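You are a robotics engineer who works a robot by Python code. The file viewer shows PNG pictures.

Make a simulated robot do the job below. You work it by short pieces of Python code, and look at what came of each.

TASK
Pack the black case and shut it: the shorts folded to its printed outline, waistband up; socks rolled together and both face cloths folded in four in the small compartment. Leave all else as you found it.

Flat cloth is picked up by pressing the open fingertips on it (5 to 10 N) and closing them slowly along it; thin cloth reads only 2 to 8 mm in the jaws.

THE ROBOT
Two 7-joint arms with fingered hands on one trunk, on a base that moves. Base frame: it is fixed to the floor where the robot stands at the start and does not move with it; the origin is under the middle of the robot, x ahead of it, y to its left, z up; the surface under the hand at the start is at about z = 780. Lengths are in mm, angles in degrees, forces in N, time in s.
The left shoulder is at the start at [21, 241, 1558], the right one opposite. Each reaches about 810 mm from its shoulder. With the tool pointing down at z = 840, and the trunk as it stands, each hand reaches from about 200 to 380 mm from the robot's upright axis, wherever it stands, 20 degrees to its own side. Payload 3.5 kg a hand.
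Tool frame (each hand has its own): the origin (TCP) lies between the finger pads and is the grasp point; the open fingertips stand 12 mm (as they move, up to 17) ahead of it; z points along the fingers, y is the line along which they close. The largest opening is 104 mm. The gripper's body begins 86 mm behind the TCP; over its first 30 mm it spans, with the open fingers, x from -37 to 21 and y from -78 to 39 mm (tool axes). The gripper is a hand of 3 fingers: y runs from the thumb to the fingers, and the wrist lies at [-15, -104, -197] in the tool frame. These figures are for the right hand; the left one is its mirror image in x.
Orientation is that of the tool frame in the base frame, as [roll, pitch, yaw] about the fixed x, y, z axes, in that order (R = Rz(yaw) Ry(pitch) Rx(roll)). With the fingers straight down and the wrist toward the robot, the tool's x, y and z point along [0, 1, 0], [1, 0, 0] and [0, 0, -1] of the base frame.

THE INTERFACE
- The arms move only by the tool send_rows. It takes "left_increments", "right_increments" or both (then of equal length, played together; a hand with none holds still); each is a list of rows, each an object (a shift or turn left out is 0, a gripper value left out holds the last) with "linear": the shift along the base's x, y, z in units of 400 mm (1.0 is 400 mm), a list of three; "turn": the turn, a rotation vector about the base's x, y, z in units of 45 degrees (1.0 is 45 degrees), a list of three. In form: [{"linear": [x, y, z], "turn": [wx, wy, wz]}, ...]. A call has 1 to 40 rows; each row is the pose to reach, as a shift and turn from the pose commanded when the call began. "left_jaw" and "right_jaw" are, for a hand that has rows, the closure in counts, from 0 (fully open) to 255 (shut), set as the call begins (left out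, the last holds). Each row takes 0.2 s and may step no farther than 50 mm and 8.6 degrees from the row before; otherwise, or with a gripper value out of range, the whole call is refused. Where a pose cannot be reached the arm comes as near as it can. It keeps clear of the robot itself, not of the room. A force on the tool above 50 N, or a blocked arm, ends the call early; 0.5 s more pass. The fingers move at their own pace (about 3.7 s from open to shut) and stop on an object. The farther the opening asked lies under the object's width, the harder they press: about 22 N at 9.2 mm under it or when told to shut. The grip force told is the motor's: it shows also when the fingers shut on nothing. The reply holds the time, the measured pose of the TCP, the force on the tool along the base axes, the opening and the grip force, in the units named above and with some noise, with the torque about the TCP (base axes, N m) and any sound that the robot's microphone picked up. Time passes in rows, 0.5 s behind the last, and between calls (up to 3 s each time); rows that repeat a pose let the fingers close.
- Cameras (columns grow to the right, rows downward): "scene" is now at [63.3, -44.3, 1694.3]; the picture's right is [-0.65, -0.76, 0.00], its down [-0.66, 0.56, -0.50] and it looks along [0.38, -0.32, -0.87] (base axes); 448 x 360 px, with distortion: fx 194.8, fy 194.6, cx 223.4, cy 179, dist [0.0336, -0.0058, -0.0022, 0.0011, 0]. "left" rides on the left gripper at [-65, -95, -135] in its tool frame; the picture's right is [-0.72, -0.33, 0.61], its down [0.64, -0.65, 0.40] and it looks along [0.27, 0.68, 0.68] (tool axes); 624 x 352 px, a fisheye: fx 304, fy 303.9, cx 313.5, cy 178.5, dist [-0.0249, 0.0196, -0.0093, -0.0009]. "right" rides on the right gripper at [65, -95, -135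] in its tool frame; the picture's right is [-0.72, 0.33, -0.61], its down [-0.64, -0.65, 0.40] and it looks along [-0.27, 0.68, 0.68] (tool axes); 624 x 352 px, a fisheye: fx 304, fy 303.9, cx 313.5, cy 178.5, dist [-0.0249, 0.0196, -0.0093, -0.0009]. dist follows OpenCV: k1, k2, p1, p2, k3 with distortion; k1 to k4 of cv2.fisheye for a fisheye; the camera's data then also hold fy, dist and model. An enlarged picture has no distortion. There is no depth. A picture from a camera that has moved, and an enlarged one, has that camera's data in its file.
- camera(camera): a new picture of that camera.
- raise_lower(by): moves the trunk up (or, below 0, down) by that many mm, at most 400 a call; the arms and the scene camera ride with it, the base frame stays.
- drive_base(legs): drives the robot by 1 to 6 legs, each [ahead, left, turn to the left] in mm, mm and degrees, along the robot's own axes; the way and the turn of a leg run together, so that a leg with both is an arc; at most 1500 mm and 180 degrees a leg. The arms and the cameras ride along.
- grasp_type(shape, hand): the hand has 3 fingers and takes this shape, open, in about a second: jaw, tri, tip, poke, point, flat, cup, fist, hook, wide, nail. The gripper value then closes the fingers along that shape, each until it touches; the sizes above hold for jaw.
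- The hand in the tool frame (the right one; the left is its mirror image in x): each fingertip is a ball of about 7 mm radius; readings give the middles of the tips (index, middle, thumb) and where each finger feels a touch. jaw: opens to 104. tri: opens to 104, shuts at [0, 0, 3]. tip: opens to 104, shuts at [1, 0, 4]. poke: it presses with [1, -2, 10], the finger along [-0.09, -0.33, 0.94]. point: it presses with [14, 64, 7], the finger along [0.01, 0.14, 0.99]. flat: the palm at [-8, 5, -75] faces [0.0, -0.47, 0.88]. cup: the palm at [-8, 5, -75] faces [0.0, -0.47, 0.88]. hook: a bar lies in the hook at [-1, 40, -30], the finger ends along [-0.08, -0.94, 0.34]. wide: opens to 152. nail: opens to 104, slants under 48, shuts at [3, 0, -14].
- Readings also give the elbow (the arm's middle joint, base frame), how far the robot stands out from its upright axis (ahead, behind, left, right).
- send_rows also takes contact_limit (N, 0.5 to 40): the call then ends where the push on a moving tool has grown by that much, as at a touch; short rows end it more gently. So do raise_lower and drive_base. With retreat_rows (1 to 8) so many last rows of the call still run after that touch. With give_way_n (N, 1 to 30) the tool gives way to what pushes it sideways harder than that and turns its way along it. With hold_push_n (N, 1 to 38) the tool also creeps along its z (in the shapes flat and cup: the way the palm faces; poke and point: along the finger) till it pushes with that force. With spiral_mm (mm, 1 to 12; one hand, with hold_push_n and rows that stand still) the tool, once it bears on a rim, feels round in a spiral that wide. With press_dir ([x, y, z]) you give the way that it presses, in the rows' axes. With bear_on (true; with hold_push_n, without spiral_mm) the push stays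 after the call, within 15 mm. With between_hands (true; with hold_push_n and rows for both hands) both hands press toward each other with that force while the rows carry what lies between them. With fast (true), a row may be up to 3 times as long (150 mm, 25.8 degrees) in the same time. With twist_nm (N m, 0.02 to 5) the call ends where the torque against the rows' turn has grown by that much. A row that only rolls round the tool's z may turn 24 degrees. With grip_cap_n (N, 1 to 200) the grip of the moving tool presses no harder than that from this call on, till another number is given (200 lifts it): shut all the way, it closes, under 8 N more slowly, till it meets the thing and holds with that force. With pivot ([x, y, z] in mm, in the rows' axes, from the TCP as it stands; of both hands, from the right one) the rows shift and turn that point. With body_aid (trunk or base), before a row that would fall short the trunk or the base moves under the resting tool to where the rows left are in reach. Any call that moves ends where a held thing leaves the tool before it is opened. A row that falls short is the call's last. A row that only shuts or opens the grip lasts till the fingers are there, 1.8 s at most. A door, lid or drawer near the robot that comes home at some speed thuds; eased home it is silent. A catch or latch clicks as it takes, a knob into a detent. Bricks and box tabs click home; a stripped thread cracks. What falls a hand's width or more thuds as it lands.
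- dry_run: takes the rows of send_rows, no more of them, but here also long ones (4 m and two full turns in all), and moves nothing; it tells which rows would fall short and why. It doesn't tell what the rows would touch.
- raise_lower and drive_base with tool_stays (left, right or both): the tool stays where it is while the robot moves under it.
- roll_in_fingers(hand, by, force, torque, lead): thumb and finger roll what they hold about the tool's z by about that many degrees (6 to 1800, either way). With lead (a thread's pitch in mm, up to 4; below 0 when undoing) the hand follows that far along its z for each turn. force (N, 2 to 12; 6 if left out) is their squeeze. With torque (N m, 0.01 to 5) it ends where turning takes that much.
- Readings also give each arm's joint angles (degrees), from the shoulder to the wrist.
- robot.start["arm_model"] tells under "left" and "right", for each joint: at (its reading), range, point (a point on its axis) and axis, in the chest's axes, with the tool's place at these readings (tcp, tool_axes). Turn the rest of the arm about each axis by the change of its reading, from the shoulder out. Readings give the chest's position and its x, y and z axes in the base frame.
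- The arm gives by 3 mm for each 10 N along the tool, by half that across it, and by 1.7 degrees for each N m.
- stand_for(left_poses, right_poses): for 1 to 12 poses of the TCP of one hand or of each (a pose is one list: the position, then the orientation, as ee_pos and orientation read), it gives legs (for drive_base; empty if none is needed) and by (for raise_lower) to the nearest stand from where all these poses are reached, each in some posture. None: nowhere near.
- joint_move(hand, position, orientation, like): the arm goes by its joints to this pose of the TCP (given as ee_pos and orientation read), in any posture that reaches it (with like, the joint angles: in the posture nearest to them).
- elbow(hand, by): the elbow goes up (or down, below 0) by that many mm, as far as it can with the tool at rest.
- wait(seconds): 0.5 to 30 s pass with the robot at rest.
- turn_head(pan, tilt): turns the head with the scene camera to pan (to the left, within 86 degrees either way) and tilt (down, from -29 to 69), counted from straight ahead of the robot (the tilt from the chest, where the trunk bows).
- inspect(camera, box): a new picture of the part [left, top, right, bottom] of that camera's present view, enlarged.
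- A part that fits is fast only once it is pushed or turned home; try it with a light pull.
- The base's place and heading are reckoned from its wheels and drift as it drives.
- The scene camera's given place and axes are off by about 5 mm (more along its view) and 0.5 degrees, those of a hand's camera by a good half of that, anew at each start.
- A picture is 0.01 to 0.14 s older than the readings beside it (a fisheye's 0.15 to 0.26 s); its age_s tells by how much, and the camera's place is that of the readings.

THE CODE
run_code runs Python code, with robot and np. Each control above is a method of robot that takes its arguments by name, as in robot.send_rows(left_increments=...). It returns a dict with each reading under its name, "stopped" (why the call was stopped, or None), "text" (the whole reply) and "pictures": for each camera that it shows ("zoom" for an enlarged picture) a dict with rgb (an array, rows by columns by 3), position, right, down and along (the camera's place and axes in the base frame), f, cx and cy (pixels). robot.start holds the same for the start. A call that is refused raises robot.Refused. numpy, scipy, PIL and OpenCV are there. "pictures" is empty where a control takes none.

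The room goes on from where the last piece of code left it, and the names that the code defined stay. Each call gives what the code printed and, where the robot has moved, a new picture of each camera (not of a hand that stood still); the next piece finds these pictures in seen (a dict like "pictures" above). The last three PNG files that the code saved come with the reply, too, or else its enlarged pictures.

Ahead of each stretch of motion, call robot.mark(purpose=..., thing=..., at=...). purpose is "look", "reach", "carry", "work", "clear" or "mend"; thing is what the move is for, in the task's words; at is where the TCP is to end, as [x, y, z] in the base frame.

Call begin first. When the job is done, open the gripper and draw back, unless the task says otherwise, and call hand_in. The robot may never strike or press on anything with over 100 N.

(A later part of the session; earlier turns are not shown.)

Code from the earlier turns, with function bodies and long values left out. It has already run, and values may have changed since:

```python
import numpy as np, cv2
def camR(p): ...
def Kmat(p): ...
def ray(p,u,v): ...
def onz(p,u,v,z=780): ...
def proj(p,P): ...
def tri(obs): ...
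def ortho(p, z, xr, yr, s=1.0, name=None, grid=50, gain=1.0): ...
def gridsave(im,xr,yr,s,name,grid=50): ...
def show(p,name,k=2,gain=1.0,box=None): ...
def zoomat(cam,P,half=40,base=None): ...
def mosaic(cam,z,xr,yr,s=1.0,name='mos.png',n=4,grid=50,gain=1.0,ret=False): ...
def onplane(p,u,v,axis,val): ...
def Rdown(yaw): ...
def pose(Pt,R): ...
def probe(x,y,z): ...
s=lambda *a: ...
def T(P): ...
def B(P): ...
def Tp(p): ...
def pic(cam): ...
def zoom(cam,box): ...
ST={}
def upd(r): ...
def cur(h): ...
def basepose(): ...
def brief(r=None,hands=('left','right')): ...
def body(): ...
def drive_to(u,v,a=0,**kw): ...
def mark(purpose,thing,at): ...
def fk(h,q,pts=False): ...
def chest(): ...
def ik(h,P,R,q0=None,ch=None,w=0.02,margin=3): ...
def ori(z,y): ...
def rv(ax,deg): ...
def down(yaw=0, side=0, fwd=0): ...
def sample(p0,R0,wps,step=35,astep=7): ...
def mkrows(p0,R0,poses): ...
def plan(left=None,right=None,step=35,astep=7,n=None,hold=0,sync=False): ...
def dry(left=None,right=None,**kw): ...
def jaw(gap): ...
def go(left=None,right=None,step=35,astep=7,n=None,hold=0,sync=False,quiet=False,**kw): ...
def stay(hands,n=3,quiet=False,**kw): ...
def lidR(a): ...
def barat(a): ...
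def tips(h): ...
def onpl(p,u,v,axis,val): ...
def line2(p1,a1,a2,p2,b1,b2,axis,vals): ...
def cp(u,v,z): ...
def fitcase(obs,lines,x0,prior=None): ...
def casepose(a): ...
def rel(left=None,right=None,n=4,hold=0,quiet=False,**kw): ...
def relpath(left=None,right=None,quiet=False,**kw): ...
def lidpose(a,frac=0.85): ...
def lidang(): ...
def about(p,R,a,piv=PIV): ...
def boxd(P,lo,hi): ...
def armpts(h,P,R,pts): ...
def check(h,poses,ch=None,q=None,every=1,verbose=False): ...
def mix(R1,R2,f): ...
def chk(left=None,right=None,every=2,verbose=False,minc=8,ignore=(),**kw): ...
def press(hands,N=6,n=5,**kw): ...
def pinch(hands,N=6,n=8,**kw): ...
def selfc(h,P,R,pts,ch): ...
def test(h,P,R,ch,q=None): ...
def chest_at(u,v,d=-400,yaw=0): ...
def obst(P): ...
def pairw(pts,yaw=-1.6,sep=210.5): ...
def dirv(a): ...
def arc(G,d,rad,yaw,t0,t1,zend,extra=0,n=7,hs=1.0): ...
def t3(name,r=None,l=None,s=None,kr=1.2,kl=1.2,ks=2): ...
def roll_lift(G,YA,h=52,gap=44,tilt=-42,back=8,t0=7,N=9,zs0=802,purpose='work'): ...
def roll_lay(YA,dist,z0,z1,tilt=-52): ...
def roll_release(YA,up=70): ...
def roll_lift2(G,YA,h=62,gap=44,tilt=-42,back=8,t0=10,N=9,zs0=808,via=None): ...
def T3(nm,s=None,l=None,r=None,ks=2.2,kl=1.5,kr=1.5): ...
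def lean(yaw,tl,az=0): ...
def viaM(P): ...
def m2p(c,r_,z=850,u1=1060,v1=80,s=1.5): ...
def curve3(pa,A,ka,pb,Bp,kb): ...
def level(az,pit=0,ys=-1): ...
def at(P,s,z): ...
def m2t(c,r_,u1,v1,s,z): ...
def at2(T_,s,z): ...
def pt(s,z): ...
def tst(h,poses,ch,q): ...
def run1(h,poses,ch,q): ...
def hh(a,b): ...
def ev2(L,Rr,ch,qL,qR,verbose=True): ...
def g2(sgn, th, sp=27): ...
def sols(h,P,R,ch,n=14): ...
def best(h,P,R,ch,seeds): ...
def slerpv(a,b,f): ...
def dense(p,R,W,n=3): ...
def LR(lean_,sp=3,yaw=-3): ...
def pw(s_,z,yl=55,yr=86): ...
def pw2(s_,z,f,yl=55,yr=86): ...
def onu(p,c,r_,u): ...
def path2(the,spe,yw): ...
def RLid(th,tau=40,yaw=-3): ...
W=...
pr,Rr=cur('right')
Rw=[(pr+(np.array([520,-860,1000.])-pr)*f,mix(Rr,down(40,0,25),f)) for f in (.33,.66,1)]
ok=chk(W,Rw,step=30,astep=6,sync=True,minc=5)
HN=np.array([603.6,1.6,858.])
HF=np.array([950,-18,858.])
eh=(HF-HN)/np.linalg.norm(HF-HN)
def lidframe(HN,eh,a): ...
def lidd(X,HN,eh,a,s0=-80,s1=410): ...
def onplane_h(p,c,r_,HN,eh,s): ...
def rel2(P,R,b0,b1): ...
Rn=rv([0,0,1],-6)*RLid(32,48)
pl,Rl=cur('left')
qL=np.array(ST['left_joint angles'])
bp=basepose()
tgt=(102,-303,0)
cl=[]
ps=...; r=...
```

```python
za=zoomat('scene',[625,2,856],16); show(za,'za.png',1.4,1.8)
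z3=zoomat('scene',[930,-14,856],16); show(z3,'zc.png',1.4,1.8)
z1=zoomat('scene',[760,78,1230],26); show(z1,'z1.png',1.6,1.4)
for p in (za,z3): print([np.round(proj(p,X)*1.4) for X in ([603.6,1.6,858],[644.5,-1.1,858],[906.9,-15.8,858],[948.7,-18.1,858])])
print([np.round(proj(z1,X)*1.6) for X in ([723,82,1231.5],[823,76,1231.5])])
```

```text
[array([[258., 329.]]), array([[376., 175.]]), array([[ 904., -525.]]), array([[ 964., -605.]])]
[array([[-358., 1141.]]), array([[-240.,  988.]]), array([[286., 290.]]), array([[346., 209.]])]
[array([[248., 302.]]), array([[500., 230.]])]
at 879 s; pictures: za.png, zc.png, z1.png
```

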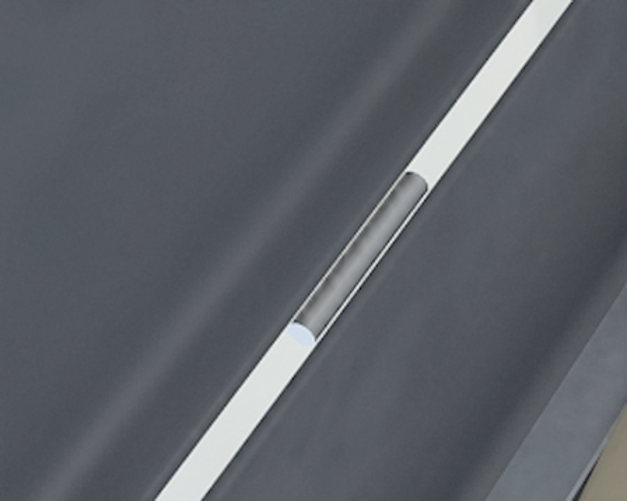

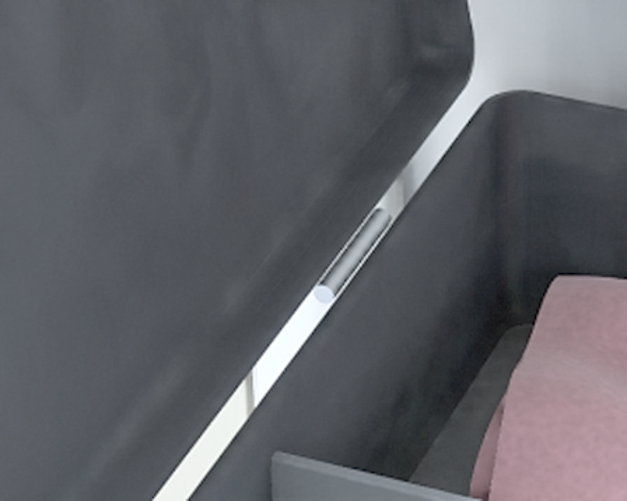

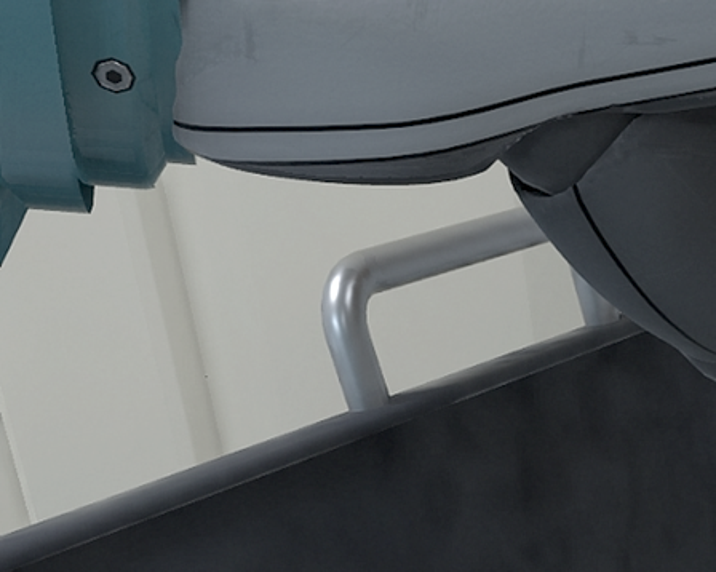

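```python
K=[onz(p,c/1.4,r_/1.4,858) for p,c,r_ in ((za,302,333),(za,417,181),(z3,323,295),(z3,383,214))]; print(K)
old=np.array([[603.6,1.6,858],[644.5,-1.1,858],[906.9,-15.8,858],[948.7,-18.1,858]]); dlt=(np.array(K)-old).mean(0); print(dlt)
HN=K[0]; eh=(K[3]-K[0])/np.linalg.norm(K[3]-K[0]); print(np.degrees(np.arctan2(eh[1],eh[0])))
o1=np.array([323.3,-473.4,1241.])+dlt; d1_=np.array([1330.9,863.1,1228.])+dlt-o1
o2=onz(z1,343/1.6,275/1.6,1300.); d2_=onz(z1,343/1.6,275/1.6,1200.)-o2
t=np.linalg.lstsq(np.c_[d1_[:2],-d2_[:2]],(o2-o1)[:2],rcond=None)[0]; print(o1+d1_*t[0],o2+d2_*t[1])
Cn=o2+d2_*t[1]; Y=Cn-HN; er,en=lidframe(HN,eh,0); print('s',Y@eh,'rad',np.hypot(Y@er,Y[2]),'ang',np.degrees(np.arctan2(Y[2],Y@er)))
pl,Rl=cur('left'); qL=np.array(ST['left_joint angles'])
Rg=RLid(32,48,-3.5); print(Rg.as_matrix().round(2))
bar=Cn+eh*36; print(bar)
pre=bar-Rg.apply([0,0,45])
Wp=[(np.array([625,-60,1290.]),Rg),(np.array([665,55,1292.]),Rg),(pre,Rg)]
for o in run1('left',dense(pl,Rl,Wp+[(bar+Rg.apply([0,0,14]),Rg)],2),chest(),qL):
    d=lidd([a[0] for a in o[3]],HN,eh,100)-np.array([a[1] for a in o[3]]); print('   ',o[0].round(),round(o[1]),round(d.min()),o[3][int(np.argmin(d))][2],o[5][3].round(),o[5][5].round(),round(np.linalg.norm(o[5][1]-o[5][5])))
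dry(Wp+[(bar+Rg.apply([0,0,14]),Rg)],None,step=25)
```

```text
[array([605.3,  -7.1, 858. ]), array([645.7,  -9.8, 858. ]), array([907.5, -26.3, 858. ]), array([949.6, -28.8, 858. ])]
[ 1.1 -9.6  0. ]
-3.6091785331952395
[ 738.    65.6 1235.7] [ 738.    65.6 1235.7]
s 127.91028457771458 rad 386.3051351026018 ang 102.08540939981208
[[ 0.7 -0.1  0.7]
 [ 0.3 -0.8 -0.4]
 [ 0.6  0.5 -0.6]]
[ 773.9   63.3 1235.7]
    [ 79.  53. -20. 115.  96. -62. -35.] 0 59 fore [ 376.  170. 1119.] [ 474.   42. 1347.] 361
    [ 78.  54. -13. 102. 106. -69. -50.] 0 53 cam [ 368.  176. 1117.] [ 499.  113. 1356.] 410
    [ 79.  54. -11.  90. 110. -76. -61.] 0 53 cam [ 366.  178. 1123.] [ 519.  170. 1357.] 452
    [ 85.  54. -12.  74. 112. -84. -71.] 0 80 thumb [ 372.  175. 1140.] [ 539.  228. 1358.] 499
    [ 89.  49. -15.  61. 109. -86. -80.] 0 73 thumb [ 390.  160. 1150.] [ 577.  241. 1343.] 529
    [ 97.  44. -18.  44. 106. -89. -91.] 0 58 fore [ 410.  140. 1175.] [ 615.  254. 1327.] 560
    [ 97.  41. -19.  39. 105. -87. -94.] 0 41 fore [ 420.  128. 1175.] [ 637.  242. 1311.] 566
    [ 98.  38. -20.  33. 103. -86. -99.] 0 23 fore [ 430.  114. 1180.] [ 658.  230. 1294.] 572
dry 17 rows: every row is in reach
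at 879 s; pictures: scene
```

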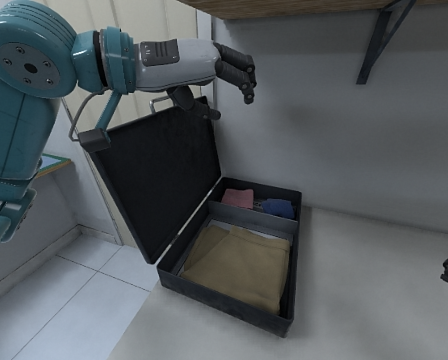

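```python
Wp=[(np.array([625,-60,1292.]),Rg),(np.array([665,45,1294.]),Rg),(np.array([700,85,1285.]),Rg)]
mark('reach','case lid handle',bar)
r=go(Wp,None,step=25,left_jaw=jaw(36))
zl=zoomat('left',[765,58,1230],80); show(zl,'zl.png',1.3,1.4)
zs=zoomat('scene',[745,65,1240],30); show(zs,'zs.png',1.6,1.4)
```

```text
left [ 700.3   83.9 1284.6] z [ 72 -40 -57] y [ -5 -85  53] F [-1.3  2.2  2.6] gap 36.3 g 0.1 q [ 93  50 -16  56 109 -89 -81] elb [ 389.1  161.8 1164. ]
at 882 s; pictures: scene, left, zl.png, zs.png
```

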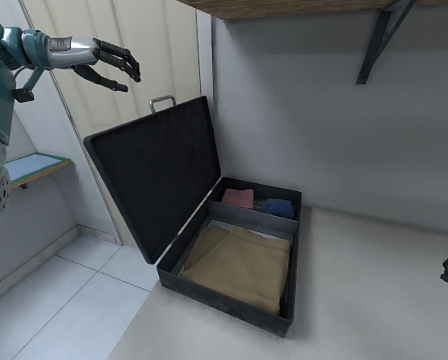

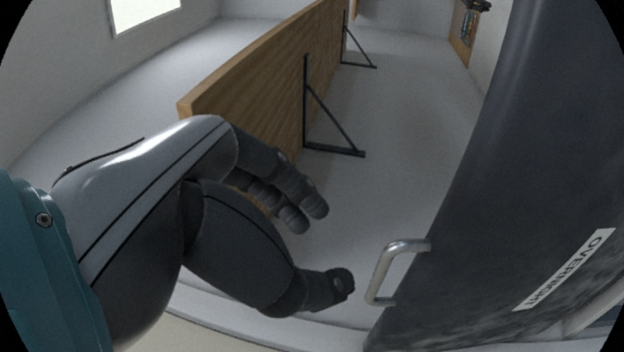

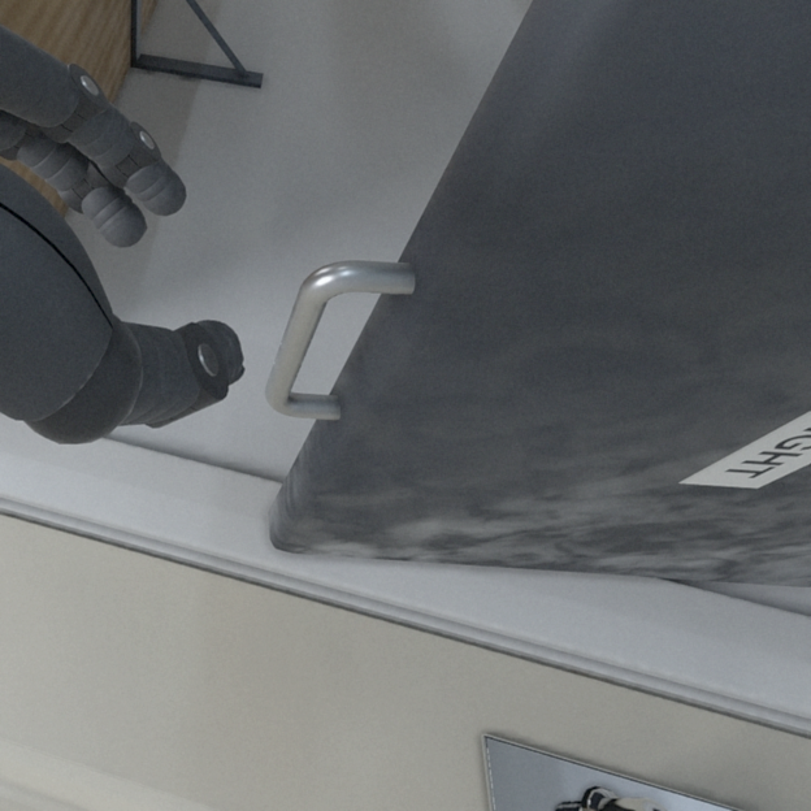

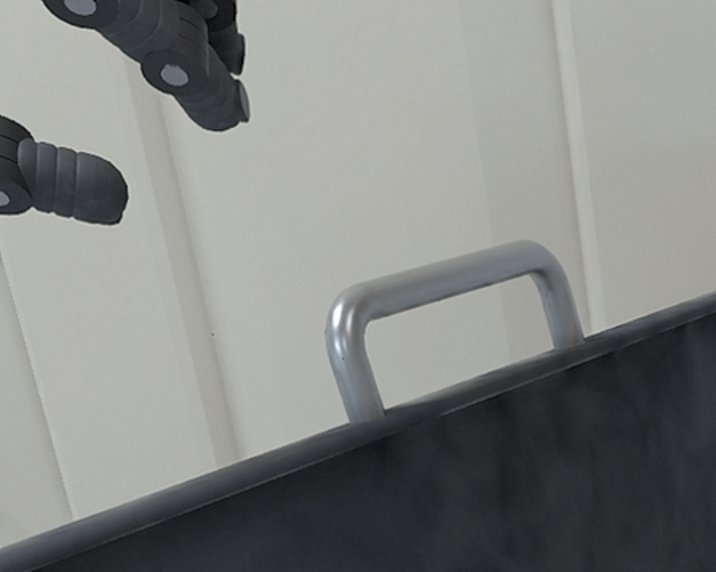

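```python
kw=dict(ks=1.6,kl=1.3)
Bn=T3('near',s=(340,308),l=(320,275),**kw); Bf=T3('far',s=(546,250),l=(272,404),**kw)
th=T3('thumb',s=(100,190),l=(220,348),**kw); print(tips('left'))
off=tips('left')[2]-th; print('off',off)
for X in (Bn,Bf):
    Y=X-HN; er,en=lidframe(HN,eh,0); print('s',Y@eh,'rad',np.hypot(Y@er,Y[2]),'ang',np.degrees(np.arctan2(Y[2],Y@er)))
print('leg base',onu(zl,414/1.3,278/1.3,Bn[0]), np.linalg.norm(onu(zl,414/1.3,278/1.3,Bn[0])-Bn))
print([proj(zs,t)*1.6 for t in tips('left')])
```

```text
near [ 726.5   58.6 1238.2] [0.7, 0.7]
far [ 823.8   52.7 1238. ] [0.8, 0.8]
thumb [ 703.6  106.8 1267.2] [0.1, 0.1]
[[ 698.5   59.3 1292.2]
 [ 709.1   64.8 1302.5]
 [ 703.5  104.5 1268.4]]
off [-0.1 -2.3  1.1]
s 116.84838794489208 rad 387.1340193217204 ang 100.89629728184644
s 214.36482263862962 rad 387.05467764558136 ang 100.93461674152641
leg base [ 726.5   52.2 1208.9] 29.91674421776764
[array([[222.7,  87.3]]), array([[221.9,  34.6]]), array([[106. , 185.4]])]
at 882 s; pictures: none, as the robot has not moved
```

```python
import inspect as _i
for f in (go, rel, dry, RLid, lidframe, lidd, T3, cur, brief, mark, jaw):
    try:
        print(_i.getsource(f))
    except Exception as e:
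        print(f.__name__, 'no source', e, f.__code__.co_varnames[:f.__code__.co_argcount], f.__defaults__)
print(cur('left'), cur('right'), basepose())
```

```text
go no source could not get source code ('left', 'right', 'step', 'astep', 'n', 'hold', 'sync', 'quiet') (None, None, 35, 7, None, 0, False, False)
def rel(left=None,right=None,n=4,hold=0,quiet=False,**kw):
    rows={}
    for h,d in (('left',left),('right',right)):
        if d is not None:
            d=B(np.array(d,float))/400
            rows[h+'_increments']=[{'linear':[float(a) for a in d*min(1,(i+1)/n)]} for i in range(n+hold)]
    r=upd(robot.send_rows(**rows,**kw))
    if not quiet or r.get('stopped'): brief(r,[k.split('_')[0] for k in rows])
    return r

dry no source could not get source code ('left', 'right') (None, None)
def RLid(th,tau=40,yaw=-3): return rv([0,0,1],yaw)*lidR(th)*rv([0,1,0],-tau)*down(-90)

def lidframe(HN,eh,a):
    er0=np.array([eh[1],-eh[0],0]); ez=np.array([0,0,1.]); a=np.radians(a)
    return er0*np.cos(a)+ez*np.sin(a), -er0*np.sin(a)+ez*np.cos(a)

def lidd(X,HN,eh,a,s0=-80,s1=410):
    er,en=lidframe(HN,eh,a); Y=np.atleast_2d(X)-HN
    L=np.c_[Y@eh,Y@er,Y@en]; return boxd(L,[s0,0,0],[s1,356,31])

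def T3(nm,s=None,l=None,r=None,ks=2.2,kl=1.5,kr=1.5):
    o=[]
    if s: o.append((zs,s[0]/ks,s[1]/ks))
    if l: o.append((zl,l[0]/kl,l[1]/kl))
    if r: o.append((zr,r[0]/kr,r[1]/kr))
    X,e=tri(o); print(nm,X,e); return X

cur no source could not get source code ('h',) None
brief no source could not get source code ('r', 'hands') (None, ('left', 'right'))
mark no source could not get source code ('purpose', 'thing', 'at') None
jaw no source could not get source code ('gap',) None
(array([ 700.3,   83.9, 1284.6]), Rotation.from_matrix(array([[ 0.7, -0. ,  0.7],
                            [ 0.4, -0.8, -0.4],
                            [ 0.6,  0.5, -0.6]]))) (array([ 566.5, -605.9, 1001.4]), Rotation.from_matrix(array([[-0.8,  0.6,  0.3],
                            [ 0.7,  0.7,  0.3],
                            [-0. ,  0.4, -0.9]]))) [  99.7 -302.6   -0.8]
at 882 s; pictures: none, as the robot has not moved
```

```python
zs=pic('scene'); zl=pic('left')
show(zs,'s.png',2.2,1.0); show(zl,'l.png',1.5,1.0)
z=zoomat('scene',np.array([760,-180,850]),130); show(z,'z.png',2,1.3)
print(HN,eh,Bn,Bf)
```

```text
[605.3  -7.1 858. ] [ 1.  -0.1  0. ] [ 726.5   58.6 1238.2] [ 823.8   52.7 1238. ]
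at 882 s; pictures: s.png, l.png, z.png
```

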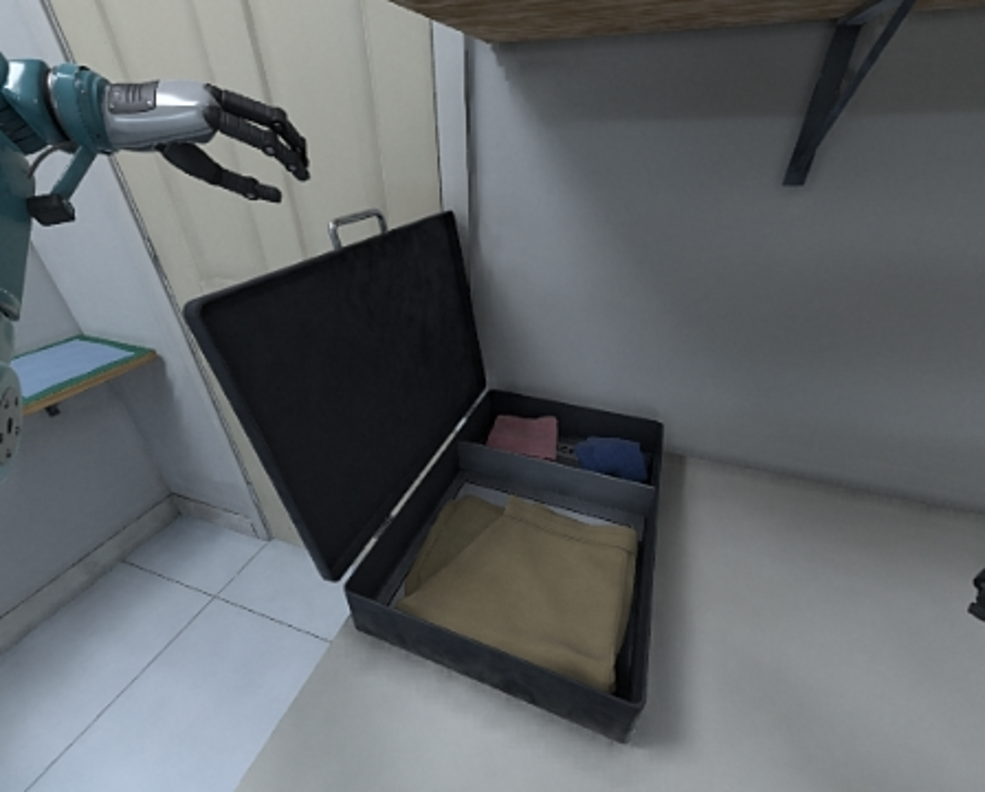

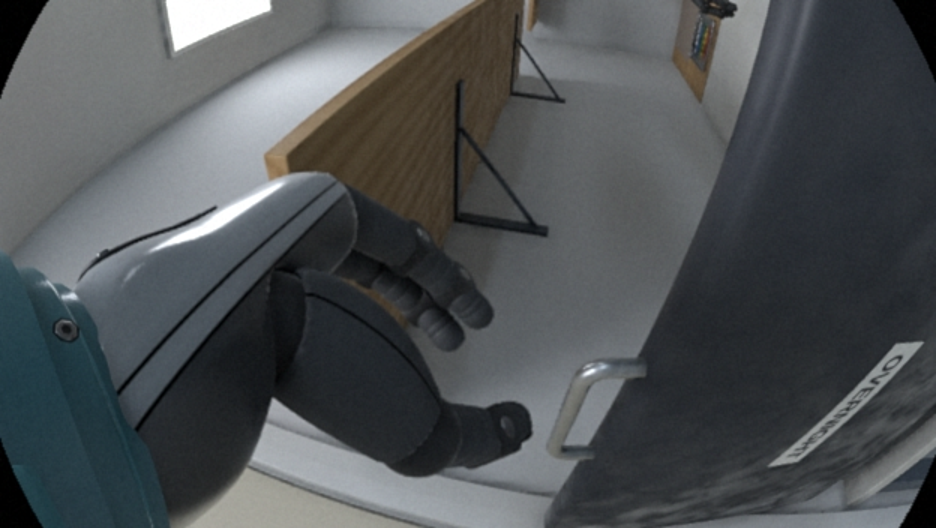

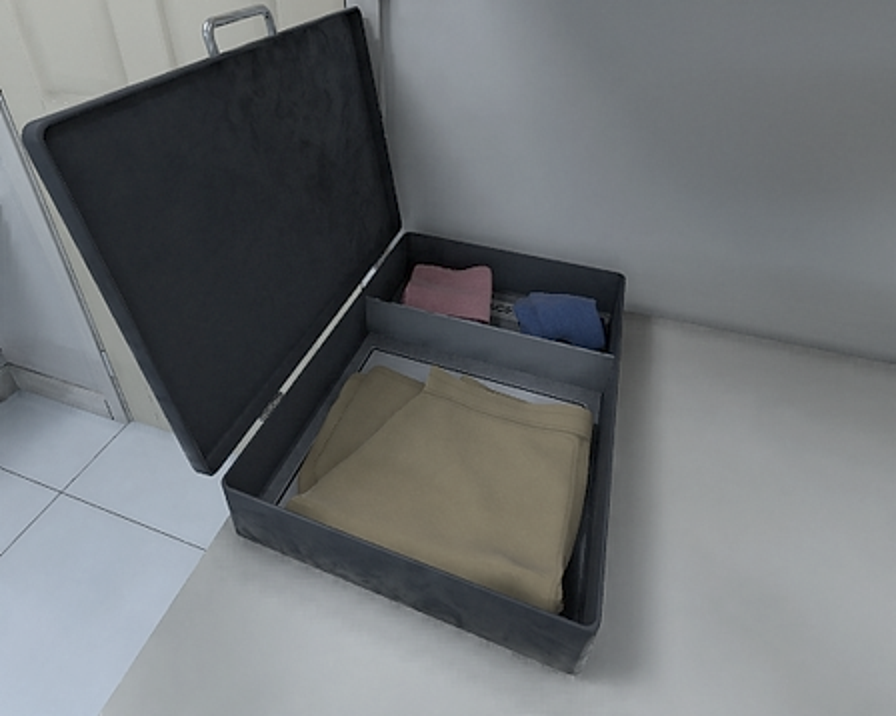

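```python
np.set_printoptions(precision=2,suppress=True)
eh=eh/np.linalg.norm(eh)
print(eh)
er0=np.array([eh[1],-eh[0],0])
G0=Bn+36*eh+np.array([0,-2,1.])
sG=(G0-HN)@eh; 
d=G0-HN-sG*eh; R0=np.linalg.norm(d); a0=np.degrees(np.arctan2(d[2],d@er0))
print(sG,R0,a0)
def barp(a,s=sG,R=R0): 
    a=np.radians(a); return HN+s*eh+R*(er0*np.cos(a)+np.array([0,0,1.])*np.sin(a))
def thf(a): return np.interp(a,[3,a0],[-25,32])
def posef(a,off=14):
    Rr=RLid(thf(a),48,-3.5); return (barp(a)+off*Rr.as_matrix()[:,2],Rr)
for a in (a0,80,60,40,20,3):
    P,Rr=posef(a); er,en=lidframe(HN,eh,a-2); M=Rr.as_matrix()
    print(round(a),P,'z',M[:,2],'y',M[:,1],'| z in lid(eh,er,en)',np.array([M[:,2]@eh,M[:,2]@er,M[:,2]@en]),'y in lid',np.array([M[:,1]@eh,M[:,1]@er,M[:,1]@en]))
print(ST.keys())
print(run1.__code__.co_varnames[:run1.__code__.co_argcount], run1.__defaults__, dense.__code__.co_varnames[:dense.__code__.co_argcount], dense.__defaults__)
```

```text
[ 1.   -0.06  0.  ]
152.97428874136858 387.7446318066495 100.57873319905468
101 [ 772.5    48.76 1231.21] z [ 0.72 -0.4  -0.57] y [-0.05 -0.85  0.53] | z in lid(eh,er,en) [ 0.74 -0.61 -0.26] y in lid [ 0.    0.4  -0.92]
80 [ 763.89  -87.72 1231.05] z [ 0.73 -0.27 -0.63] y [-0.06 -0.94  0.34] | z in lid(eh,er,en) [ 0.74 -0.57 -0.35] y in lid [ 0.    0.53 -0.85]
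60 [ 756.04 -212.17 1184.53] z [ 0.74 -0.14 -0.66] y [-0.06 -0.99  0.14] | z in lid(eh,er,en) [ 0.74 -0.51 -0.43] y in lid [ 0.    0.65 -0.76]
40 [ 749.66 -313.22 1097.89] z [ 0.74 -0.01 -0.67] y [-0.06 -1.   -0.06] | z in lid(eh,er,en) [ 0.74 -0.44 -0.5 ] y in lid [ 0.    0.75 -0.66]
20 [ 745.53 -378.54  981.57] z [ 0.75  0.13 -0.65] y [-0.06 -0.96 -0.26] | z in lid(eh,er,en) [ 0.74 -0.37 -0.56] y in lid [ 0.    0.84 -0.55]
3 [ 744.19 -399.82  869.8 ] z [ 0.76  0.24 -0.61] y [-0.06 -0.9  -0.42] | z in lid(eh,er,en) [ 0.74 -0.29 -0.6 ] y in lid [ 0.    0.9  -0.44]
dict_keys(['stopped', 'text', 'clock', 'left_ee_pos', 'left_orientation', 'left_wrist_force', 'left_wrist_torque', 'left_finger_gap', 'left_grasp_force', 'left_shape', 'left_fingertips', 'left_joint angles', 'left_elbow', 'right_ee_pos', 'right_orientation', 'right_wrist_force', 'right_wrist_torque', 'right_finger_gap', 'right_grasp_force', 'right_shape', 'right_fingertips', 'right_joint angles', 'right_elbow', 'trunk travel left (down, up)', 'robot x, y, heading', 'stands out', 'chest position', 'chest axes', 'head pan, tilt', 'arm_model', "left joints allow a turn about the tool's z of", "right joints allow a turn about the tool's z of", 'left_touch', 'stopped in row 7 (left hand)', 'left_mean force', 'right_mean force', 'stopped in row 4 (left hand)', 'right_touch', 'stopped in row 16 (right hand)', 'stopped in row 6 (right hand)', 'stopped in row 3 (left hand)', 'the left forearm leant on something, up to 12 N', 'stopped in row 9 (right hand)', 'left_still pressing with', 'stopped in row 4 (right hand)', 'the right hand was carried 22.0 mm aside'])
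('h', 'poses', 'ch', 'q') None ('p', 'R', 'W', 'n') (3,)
at 882 s; pictures: none, as the robot has not moved
```

```python
Ppre=barp(a0)-45*Rg.as_matrix()[:,2]
angs=np.linspace(a0,3,15)
W=[(Ppre,Rg)]+[posef(a) for a in angs]
print(dry(W,None,step=60,astep=15))
q=np.array(ST['left_joint angles'],float); ch=chest()
print(q)
for (P,Rr),a in zip(W,[a0]+list(angs)):
    o=run1('left',[(P,Rr)],ch,q)
    q=o[0]
    pts=o[5] if len(o)>5 else None
    print(round(a),np.round(q),'err',np.round(o[1],1),np.round(o[2],1), 'shape',np.shape(o[3]), np.shape(o[5]))
```

```text
dry 13 rows: every row is in reach
True
[ 93.   50.  -16.5  56.4 109.4 -88.7 -81.3]
Traceback (most recent call last):
  File "code310", line 11, in <module>
    print(round(a),np.round(q),'err',np.round(o[1],1),np.round(o[2],1), 'shape',np.shape(o[3]), np.shape(o[5]))
                   ~~~~~~~~^^^
ValueError: setting an array element with a sequence. The requested array has an inhomogeneous shape after 1 dimensions. The detected shape was (6,) + inhomogeneous part.
at 882 s; pictures: scene
```

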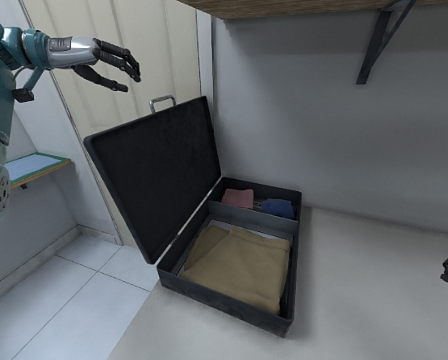

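```python
q=np.array(ST['left_joint angles'],float)
o=run1('left',[W[0]],ch,q)
print(type(o),len(o),[type(x) for x in o]); 
print(o)
```

```text
<class 'list'> 1 [<class 'tuple'>]
[(array([ 92.84,  46.44, -17.83,  51.67, 107.83, -86.83, -86.12]), np.float64(0.0018179337230055821), np.float64(0.00022311518331459177), [(array([ 184.08,  -61.71, 1159.41]), 58, 'upper'), (array([ 402.62,  148.17, 1161.85]), 50, 'fore'), (array([ 227.79,  -19.73, 1159.89]), 58, 'upper'), (array([ 442.85,  167.5 , 1195.64]), 50, 'fore'), (array([ 271.5 ,   22.24, 1160.38]), 58, 'upper'), (array([ 483.08,  186.83, 1229.44]), 50, 'fore'), (array([ 315.21,   64.22, 1160.87]), 58, 'upper'), (array([ 523.3 ,  206.17, 1263.23]), 50, 'fore'), (array([ 358.92,  106.2 , 1161.36]), 58, 'upper'), (array([ 563.53,  225.5 , 1297.03]), 50, 'fore'), (array([ 402.62,  148.17, 1161.85]), 58, 'upper'), (array([ 603.76,  244.83, 1330.82]), 50, 'fore'), (array([ 637.84,  181.82, 1317.38]), 45, 'hand'), (array([ 664.71,  128.24, 1309.89]), 36, 'palm'), (array([ 685.51,   75.11, 1311.99]), 26, 'knuckle'), (array([ 692.89,  134.91, 1270.46]), 20, 'thumb'), (array([ 592.74,  183.74, 1249.99]), 26, 'cam')], (251, 'fore'), [array([ 183.28, -128.71, 1159.41]), array([ 184.08,  -61.71, 1159.41]), array([ 246.76,    3.11, 1152.25]), array([ 402.62,  148.17, 1161.85]), array([ 473.66,  192.63, 1203.6 ]), array([ 603.76,  244.83, 1330.82]), array([ 633.68,  199.26, 1323.4 ])])]
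at 882 s; pictures: none, as the robot has not moved
```

```python
q=np.array(ST['left_joint angles'],float)
O=run1('left',W,ch,q)
for o,a in zip(O,[a0]+list(angs)):
    q,e,ea,ap,sf,pts=o
    dd={}
    for P,rr,nm in ap:
        dv=float(lidd(P,HN,eh,a-2)[0])-rr
        dd[nm]=min(dd.get(nm,1e9),dv)
    top=max(P[2]+rr for P,rr,nm in ap if P[0]+rr>655)
    low=min(P[2]-rr for P,rr,nm in ap)
    print(round(a),np.round(q),round(float(e),1),{k:round(v) for k,v in dd.items()},'top',round(top),'low',round(low),sf)
```

```text
101 [ 93.  46. -18.  52. 108. -87. -86.] 0.0 {'upper': 89, 'fore': 68, 'hand': 110, 'palm': 82, 'knuckle': 80, 'thumb': 71, 'cam': 89} top 1362 low 1101 (251, 'fore')
101 [ 93.  41. -20.  44. 106. -84. -93.] 0.0 {'upper': 61, 'fore': 34, 'hand': 71, 'palm': 43, 'knuckle': 44, 'thumb': 33, 'cam': 60} top 1347 low 1101 (236, 'fore')
94 [ 90.  40. -22.  57. 103. -79. -85.] 0.0 {'upper': 75, 'fore': 53, 'hand': 70, 'palm': 41, 'knuckle': 44, 'thumb': 31, 'cam': 58} top 1364 low 1088 (235, 'fore')
87 [ 89.  39. -25.  66.  99. -75. -79.] 0.0 {'upper': 89, 'fore': 70, 'hand': 68, 'palm': 40, 'knuckle': 45, 'thumb': 30, 'cam': 56} top 1375 low 1082 (231, 'fore')
80 [ 89.  36. -28.  73.  94. -73. -73.] 0.0 {'upper': 99, 'fore': 83, 'hand': 66, 'palm': 39, 'knuckle': 45, 'thumb': 28, 'cam': 55} top 1380 low 1079 (224, 'fore')
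73 [ 89.  34. -33.  79.  88. -71. -68.] 0.0 {'upper': 107, 'fore': 93, 'hand': 64, 'palm': 37, 'knuckle': 45, 'thumb': 26, 'cam': 53} top 1379 low 1077 (216, 'fore')
66 [ 89.  30. -37.  82.  82. -69. -63.] 0.0 {'upper': 112, 'fore': 99, 'hand': 63, 'palm': 36, 'knuckle': 45, 'thumb': 24, 'cam': 51} top 1372 low 1075 (207, 'fore')
59 [ 89.  26. -42.  85.  76. -68. -59.] 0.0 {'upper': 115, 'fore': 102, 'hand': 61, 'palm': 34, 'knuckle': 45, 'thumb': 22, 'cam': 50} top 1358 low 1072 (195, 'fore')
52 [ 89.  22. -46.  86.  70. -68. -55.] 0.0 {'upper': 115, 'fore': 103, 'hand': 59, 'palm': 33, 'knuckle': 45, 'thumb': 20, 'cam': 48} top 1340 low 1067 (183, 'fore')
45 [ 88.  18. -51.  85.  64. -67. -53.] 0.0 {'upper': 114, 'fore': 104, 'hand': 57, 'palm': 31, 'knuckle': 45, 'thumb': 19, 'cam': 45} top 1316 low 1060 (173, 'fore')
38 [ 87.  14. -55.  84.  58. -66. -51.] 0.0 {'upper': 112, 'fore': 104, 'hand': 55, 'palm': 29, 'knuckle': 45, 'thumb': 17, 'cam': 43} top 1288 low 1052 (165, 'fore')
31 [ 85.  10. -60.  82.  53. -65. -49.] 0.0 {'upper': 109, 'fore': 104, 'hand': 54, 'palm': 28, 'knuckle': 44, 'thumb': 15, 'cam': 40} top 1255 low 1041 (154, 'fore')
24 [ 83.   6. -64.  78.  49. -64. -49.] 0.0 {'upper': 107, 'fore': 103, 'hand': 52, 'palm': 26, 'knuckle': 44, 'thumb': 13, 'cam': 37} top 1219 low 1014 (145, 'fore')
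17 [ 81.   2. -68.  73.  44. -62. -48.] 0.0 {'upper': 106, 'fore': 102, 'hand': 50, 'palm': 24, 'knuckle': 43, 'thumb': 12, 'cam': 34} top 1179 low 967 (135, 'fore')
10 [ 79.  -2. -72.  67.  40. -60. -49.] 0.0 {'upper': 106, 'fore': 100, 'hand': 48, 'palm': 23, 'knuckle': 42, 'thumb': 10, 'cam': 31} top 1138 low 919 (126, 'fore')
3 [ 76.  -5. -76.  60.  37. -56. -50.] 0.0 {'upper': 110, 'fore': 99, 'hand': 47, 'palm': 21, 'knuckle': 42, 'thumb': 8, 'cam': 28} top 1094 low 870 (117, 'fore')
at 882 s; pictures: none, as the robot has not moved
```

```python
zt=Rg.as_matrix()[:,2]
mark('reach','black case lid handle',barp(a0)+14*zt)
r=go([(barp(a0)-18*zt,Rg)],None,step=15,astep=5)
zs=zoomat('scene',barp(a0),45); zl=zoomat('left',barp(a0),90)
show(zs,'s.png',2,1.2); show(zl,'l.png',1.5,1.2)
print(tips('left'))
```

```text
left [ 749.78   61.34 1250.1 ] z [ 72 -40 -56] y [ -5 -84  53] F [-1.36  1.95  2.7 ] gap 36.3 g 0.0 q [ 92  44 -18  49 106 -85 -89] elb [ 411.78  138.15 1158.  ]
[[ 747.97   36.83 1257.83]
 [ 758.39   42.37 1268.19]
 [ 753.16   81.82 1233.75]]
at 884 s; pictures: scene, left, s.png, l.png
```

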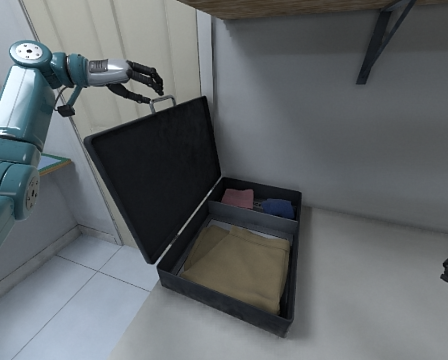

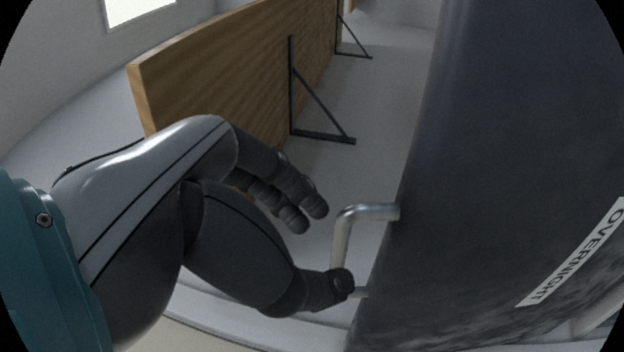

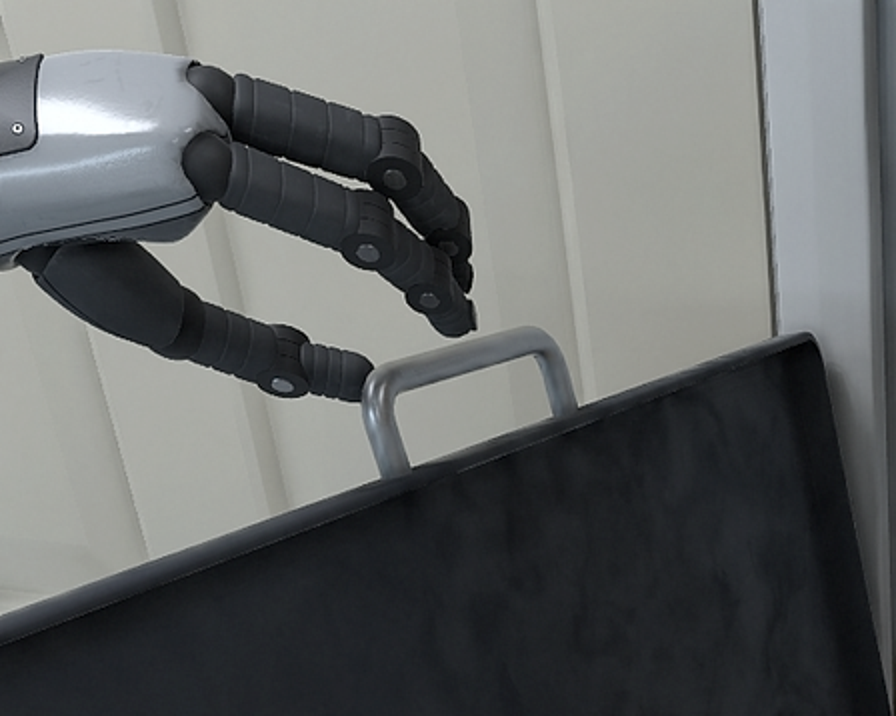

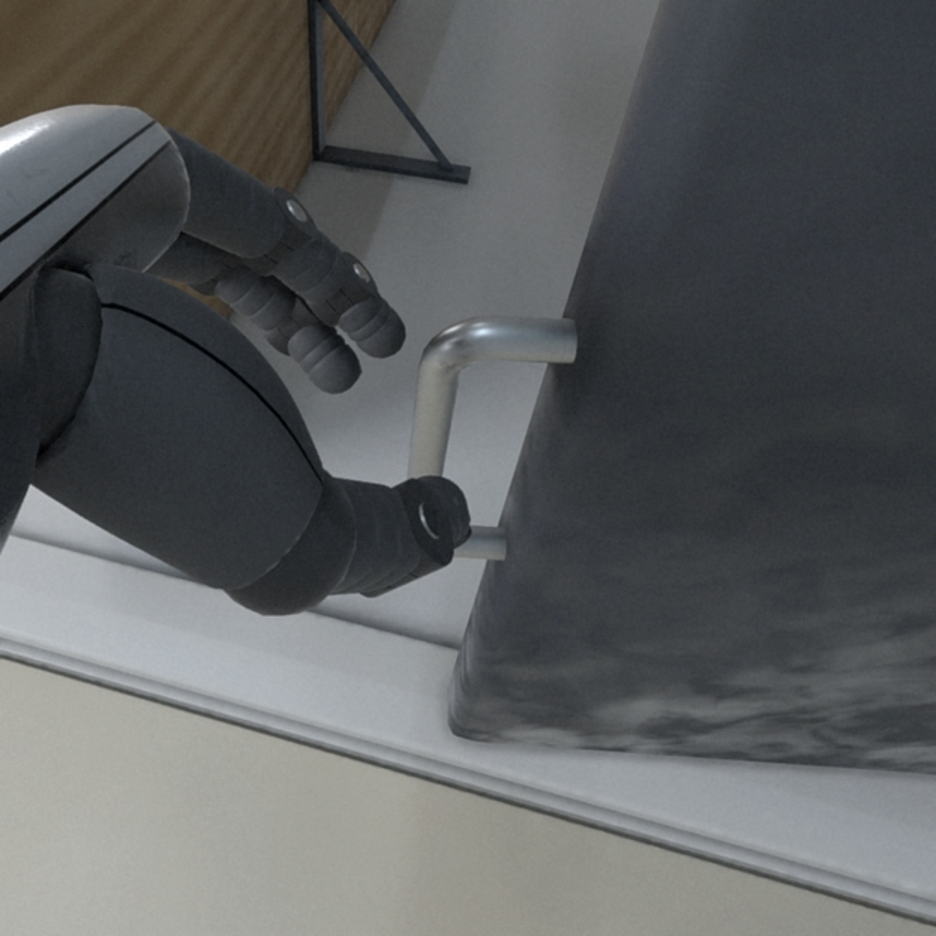

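```python
r=go([(barp(a0)+13*zt,Rg)],None,step=6,astep=5,left_jaw=jaw(26),contact_limit=5)
print(r.get('left_touch'))
if not r['stopped']:
    r=rel([0,0,0],None,1,4,left_jaw=jaw(3),grip_cap_n=5)
    print(r.get('left_touch'), r['text'][-600:])
zs=zoomat('scene',barp(a0),45); zl=zoomat('left',barp(a0),90)
show(zs,'s.png',2,1.2); show(zl,'l.png',1.5,1.2)
print(tips('left'))
```

```text
left [ 770.92   50.18 1231.  ] z [ 72 -40 -57] y [ -5 -85  53] F [-0.94  2.35  3.  ] gap 25.1 g 0.1 q [ 92  41 -19  45 105 -84 -93] elb [ 422.86  125.26 1157.  ]
None
  > left_touch: [-, [11.9, 5.8, 3.3], [2.9, -2.6, -3.1]]
left [ 771.03   49.69 1231.  ] z [ 72 -40 -57] y [ -5 -85  53] F [-0.78  0.75  2.6 ] gap 9.3 g 3.8 q [ 92  41 -19  45 105 -84 -93] elb [ 422.86  125.26 1157.  ]
[None, [11.9, 5.8, 3.3], [2.9, -2.6, -3.1]] 0.11]
right_finger_gap: 37.5
right_grasp_force: 0.1
right_shape: jaw
right_fingertips: [[6.8, 26.3, 3.9], [-11.0, 25.6, 3.2], [0.6, -27.0, 2.6]]
right_joint angles: [13.2, 60.5, 12.7, 117.5, 98.7, -61.4, -30.1]
right_elbow: [31.0, -836.0, 1018.0]
left joints allow a turn about the tool's z of: [10.0, -60.0]
trunk travel left (down, up): [-257.0, 497.0]
robot x, y, heading: [31.3, -317.1, -13.4]
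stands out: [690.0, 240.0, 590.0, 580.0]
chest position: [91.7, -330.0, 1162.7]
chest axes: [[0.9599, -0.2268, -0.1647], [0.2299, 0.9732, 0.0002], [0.1603, -0.0381, 0.9863]]
head pan, tilt: [18.0, 32.1]
[[ 768.22   39.65 1229.35]
 [ 780.95   41.82 1241.91]
 [ 772.26   55.27 1225.31]]
at 889 s; pictures: scene, left, s.png, l.png
```

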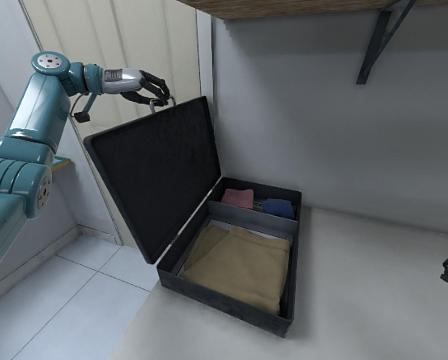

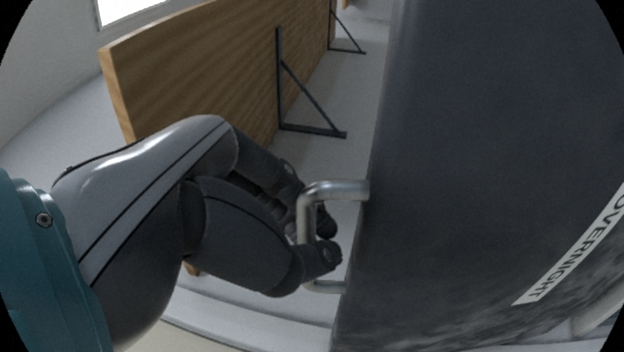

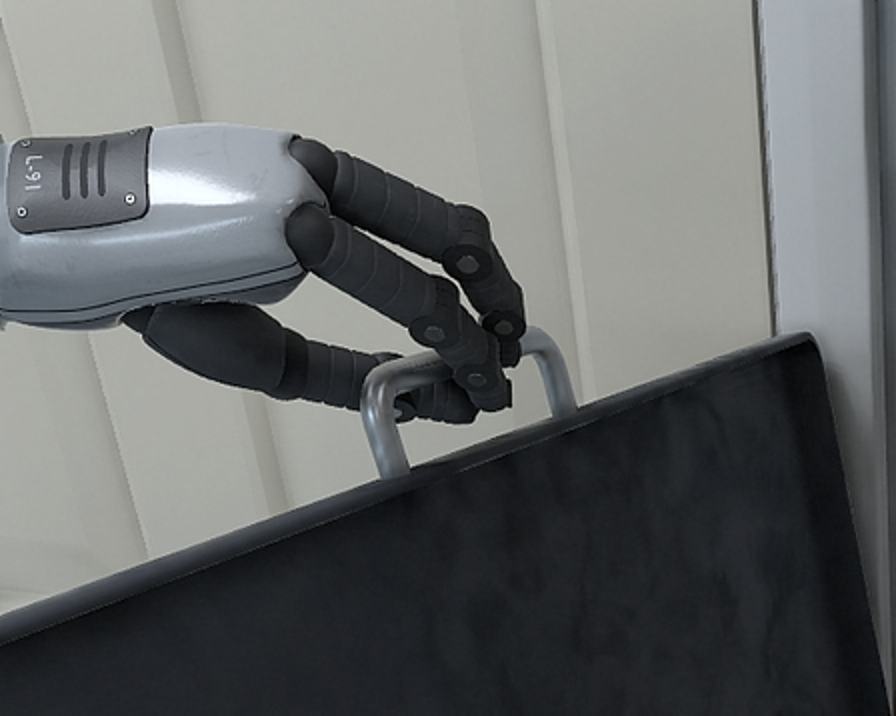

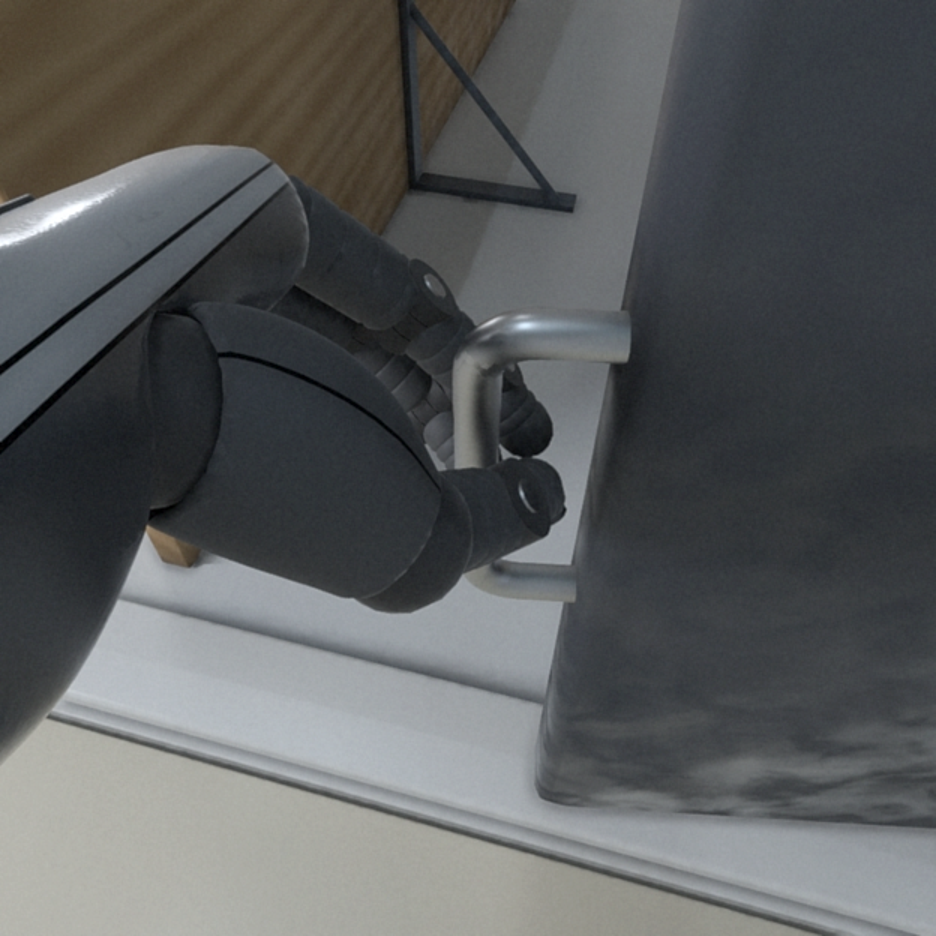

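```python
mark('work','black case lid',posef(3,13)[0])
def arc(a1,a2,off=13,da=2.5,**kw):
    n=int(np.ceil(abs(a1-a2)/da))
    Wp=[posef(a,off) for a in np.linspace(a1,a2,n+1)[1:]]
    return go(Wp,None,step=20,astep=5,**kw)
r=arc(a0,78)
print(r.get('left_touch'),r['stopped'])
zs=pic('scene'); zl=zoomat('left',barp(78),90)
show(zs,'s.png',2.2,1.0); show(zl,'l.png',1.0,1.2)
```

```text
STOPPED: stopped in row 4 (left hand): the held thing left the tool; the commanded pose is now the measured one
  > left_touch: [-, -, [1.9, -6.2, -8.3]]
left [ 767.92  -17.09 1237.3 ] z [ 72 -34 -61] y [ -5 -90  44] F [-0.76  2.49  2.9 ] gap 6.5 g 4.0 q [ 90  40 -25  61 102 -77 -82] elb [ 425.9   120.82 1145.  ]
[None, None, [1.9, -6.2, -8.3]] stopped in row 4 (left hand): the held thing left the tool; the commanded pose is now the measured one
at 890 s; pictures: scene, left, s.png, l.png
```

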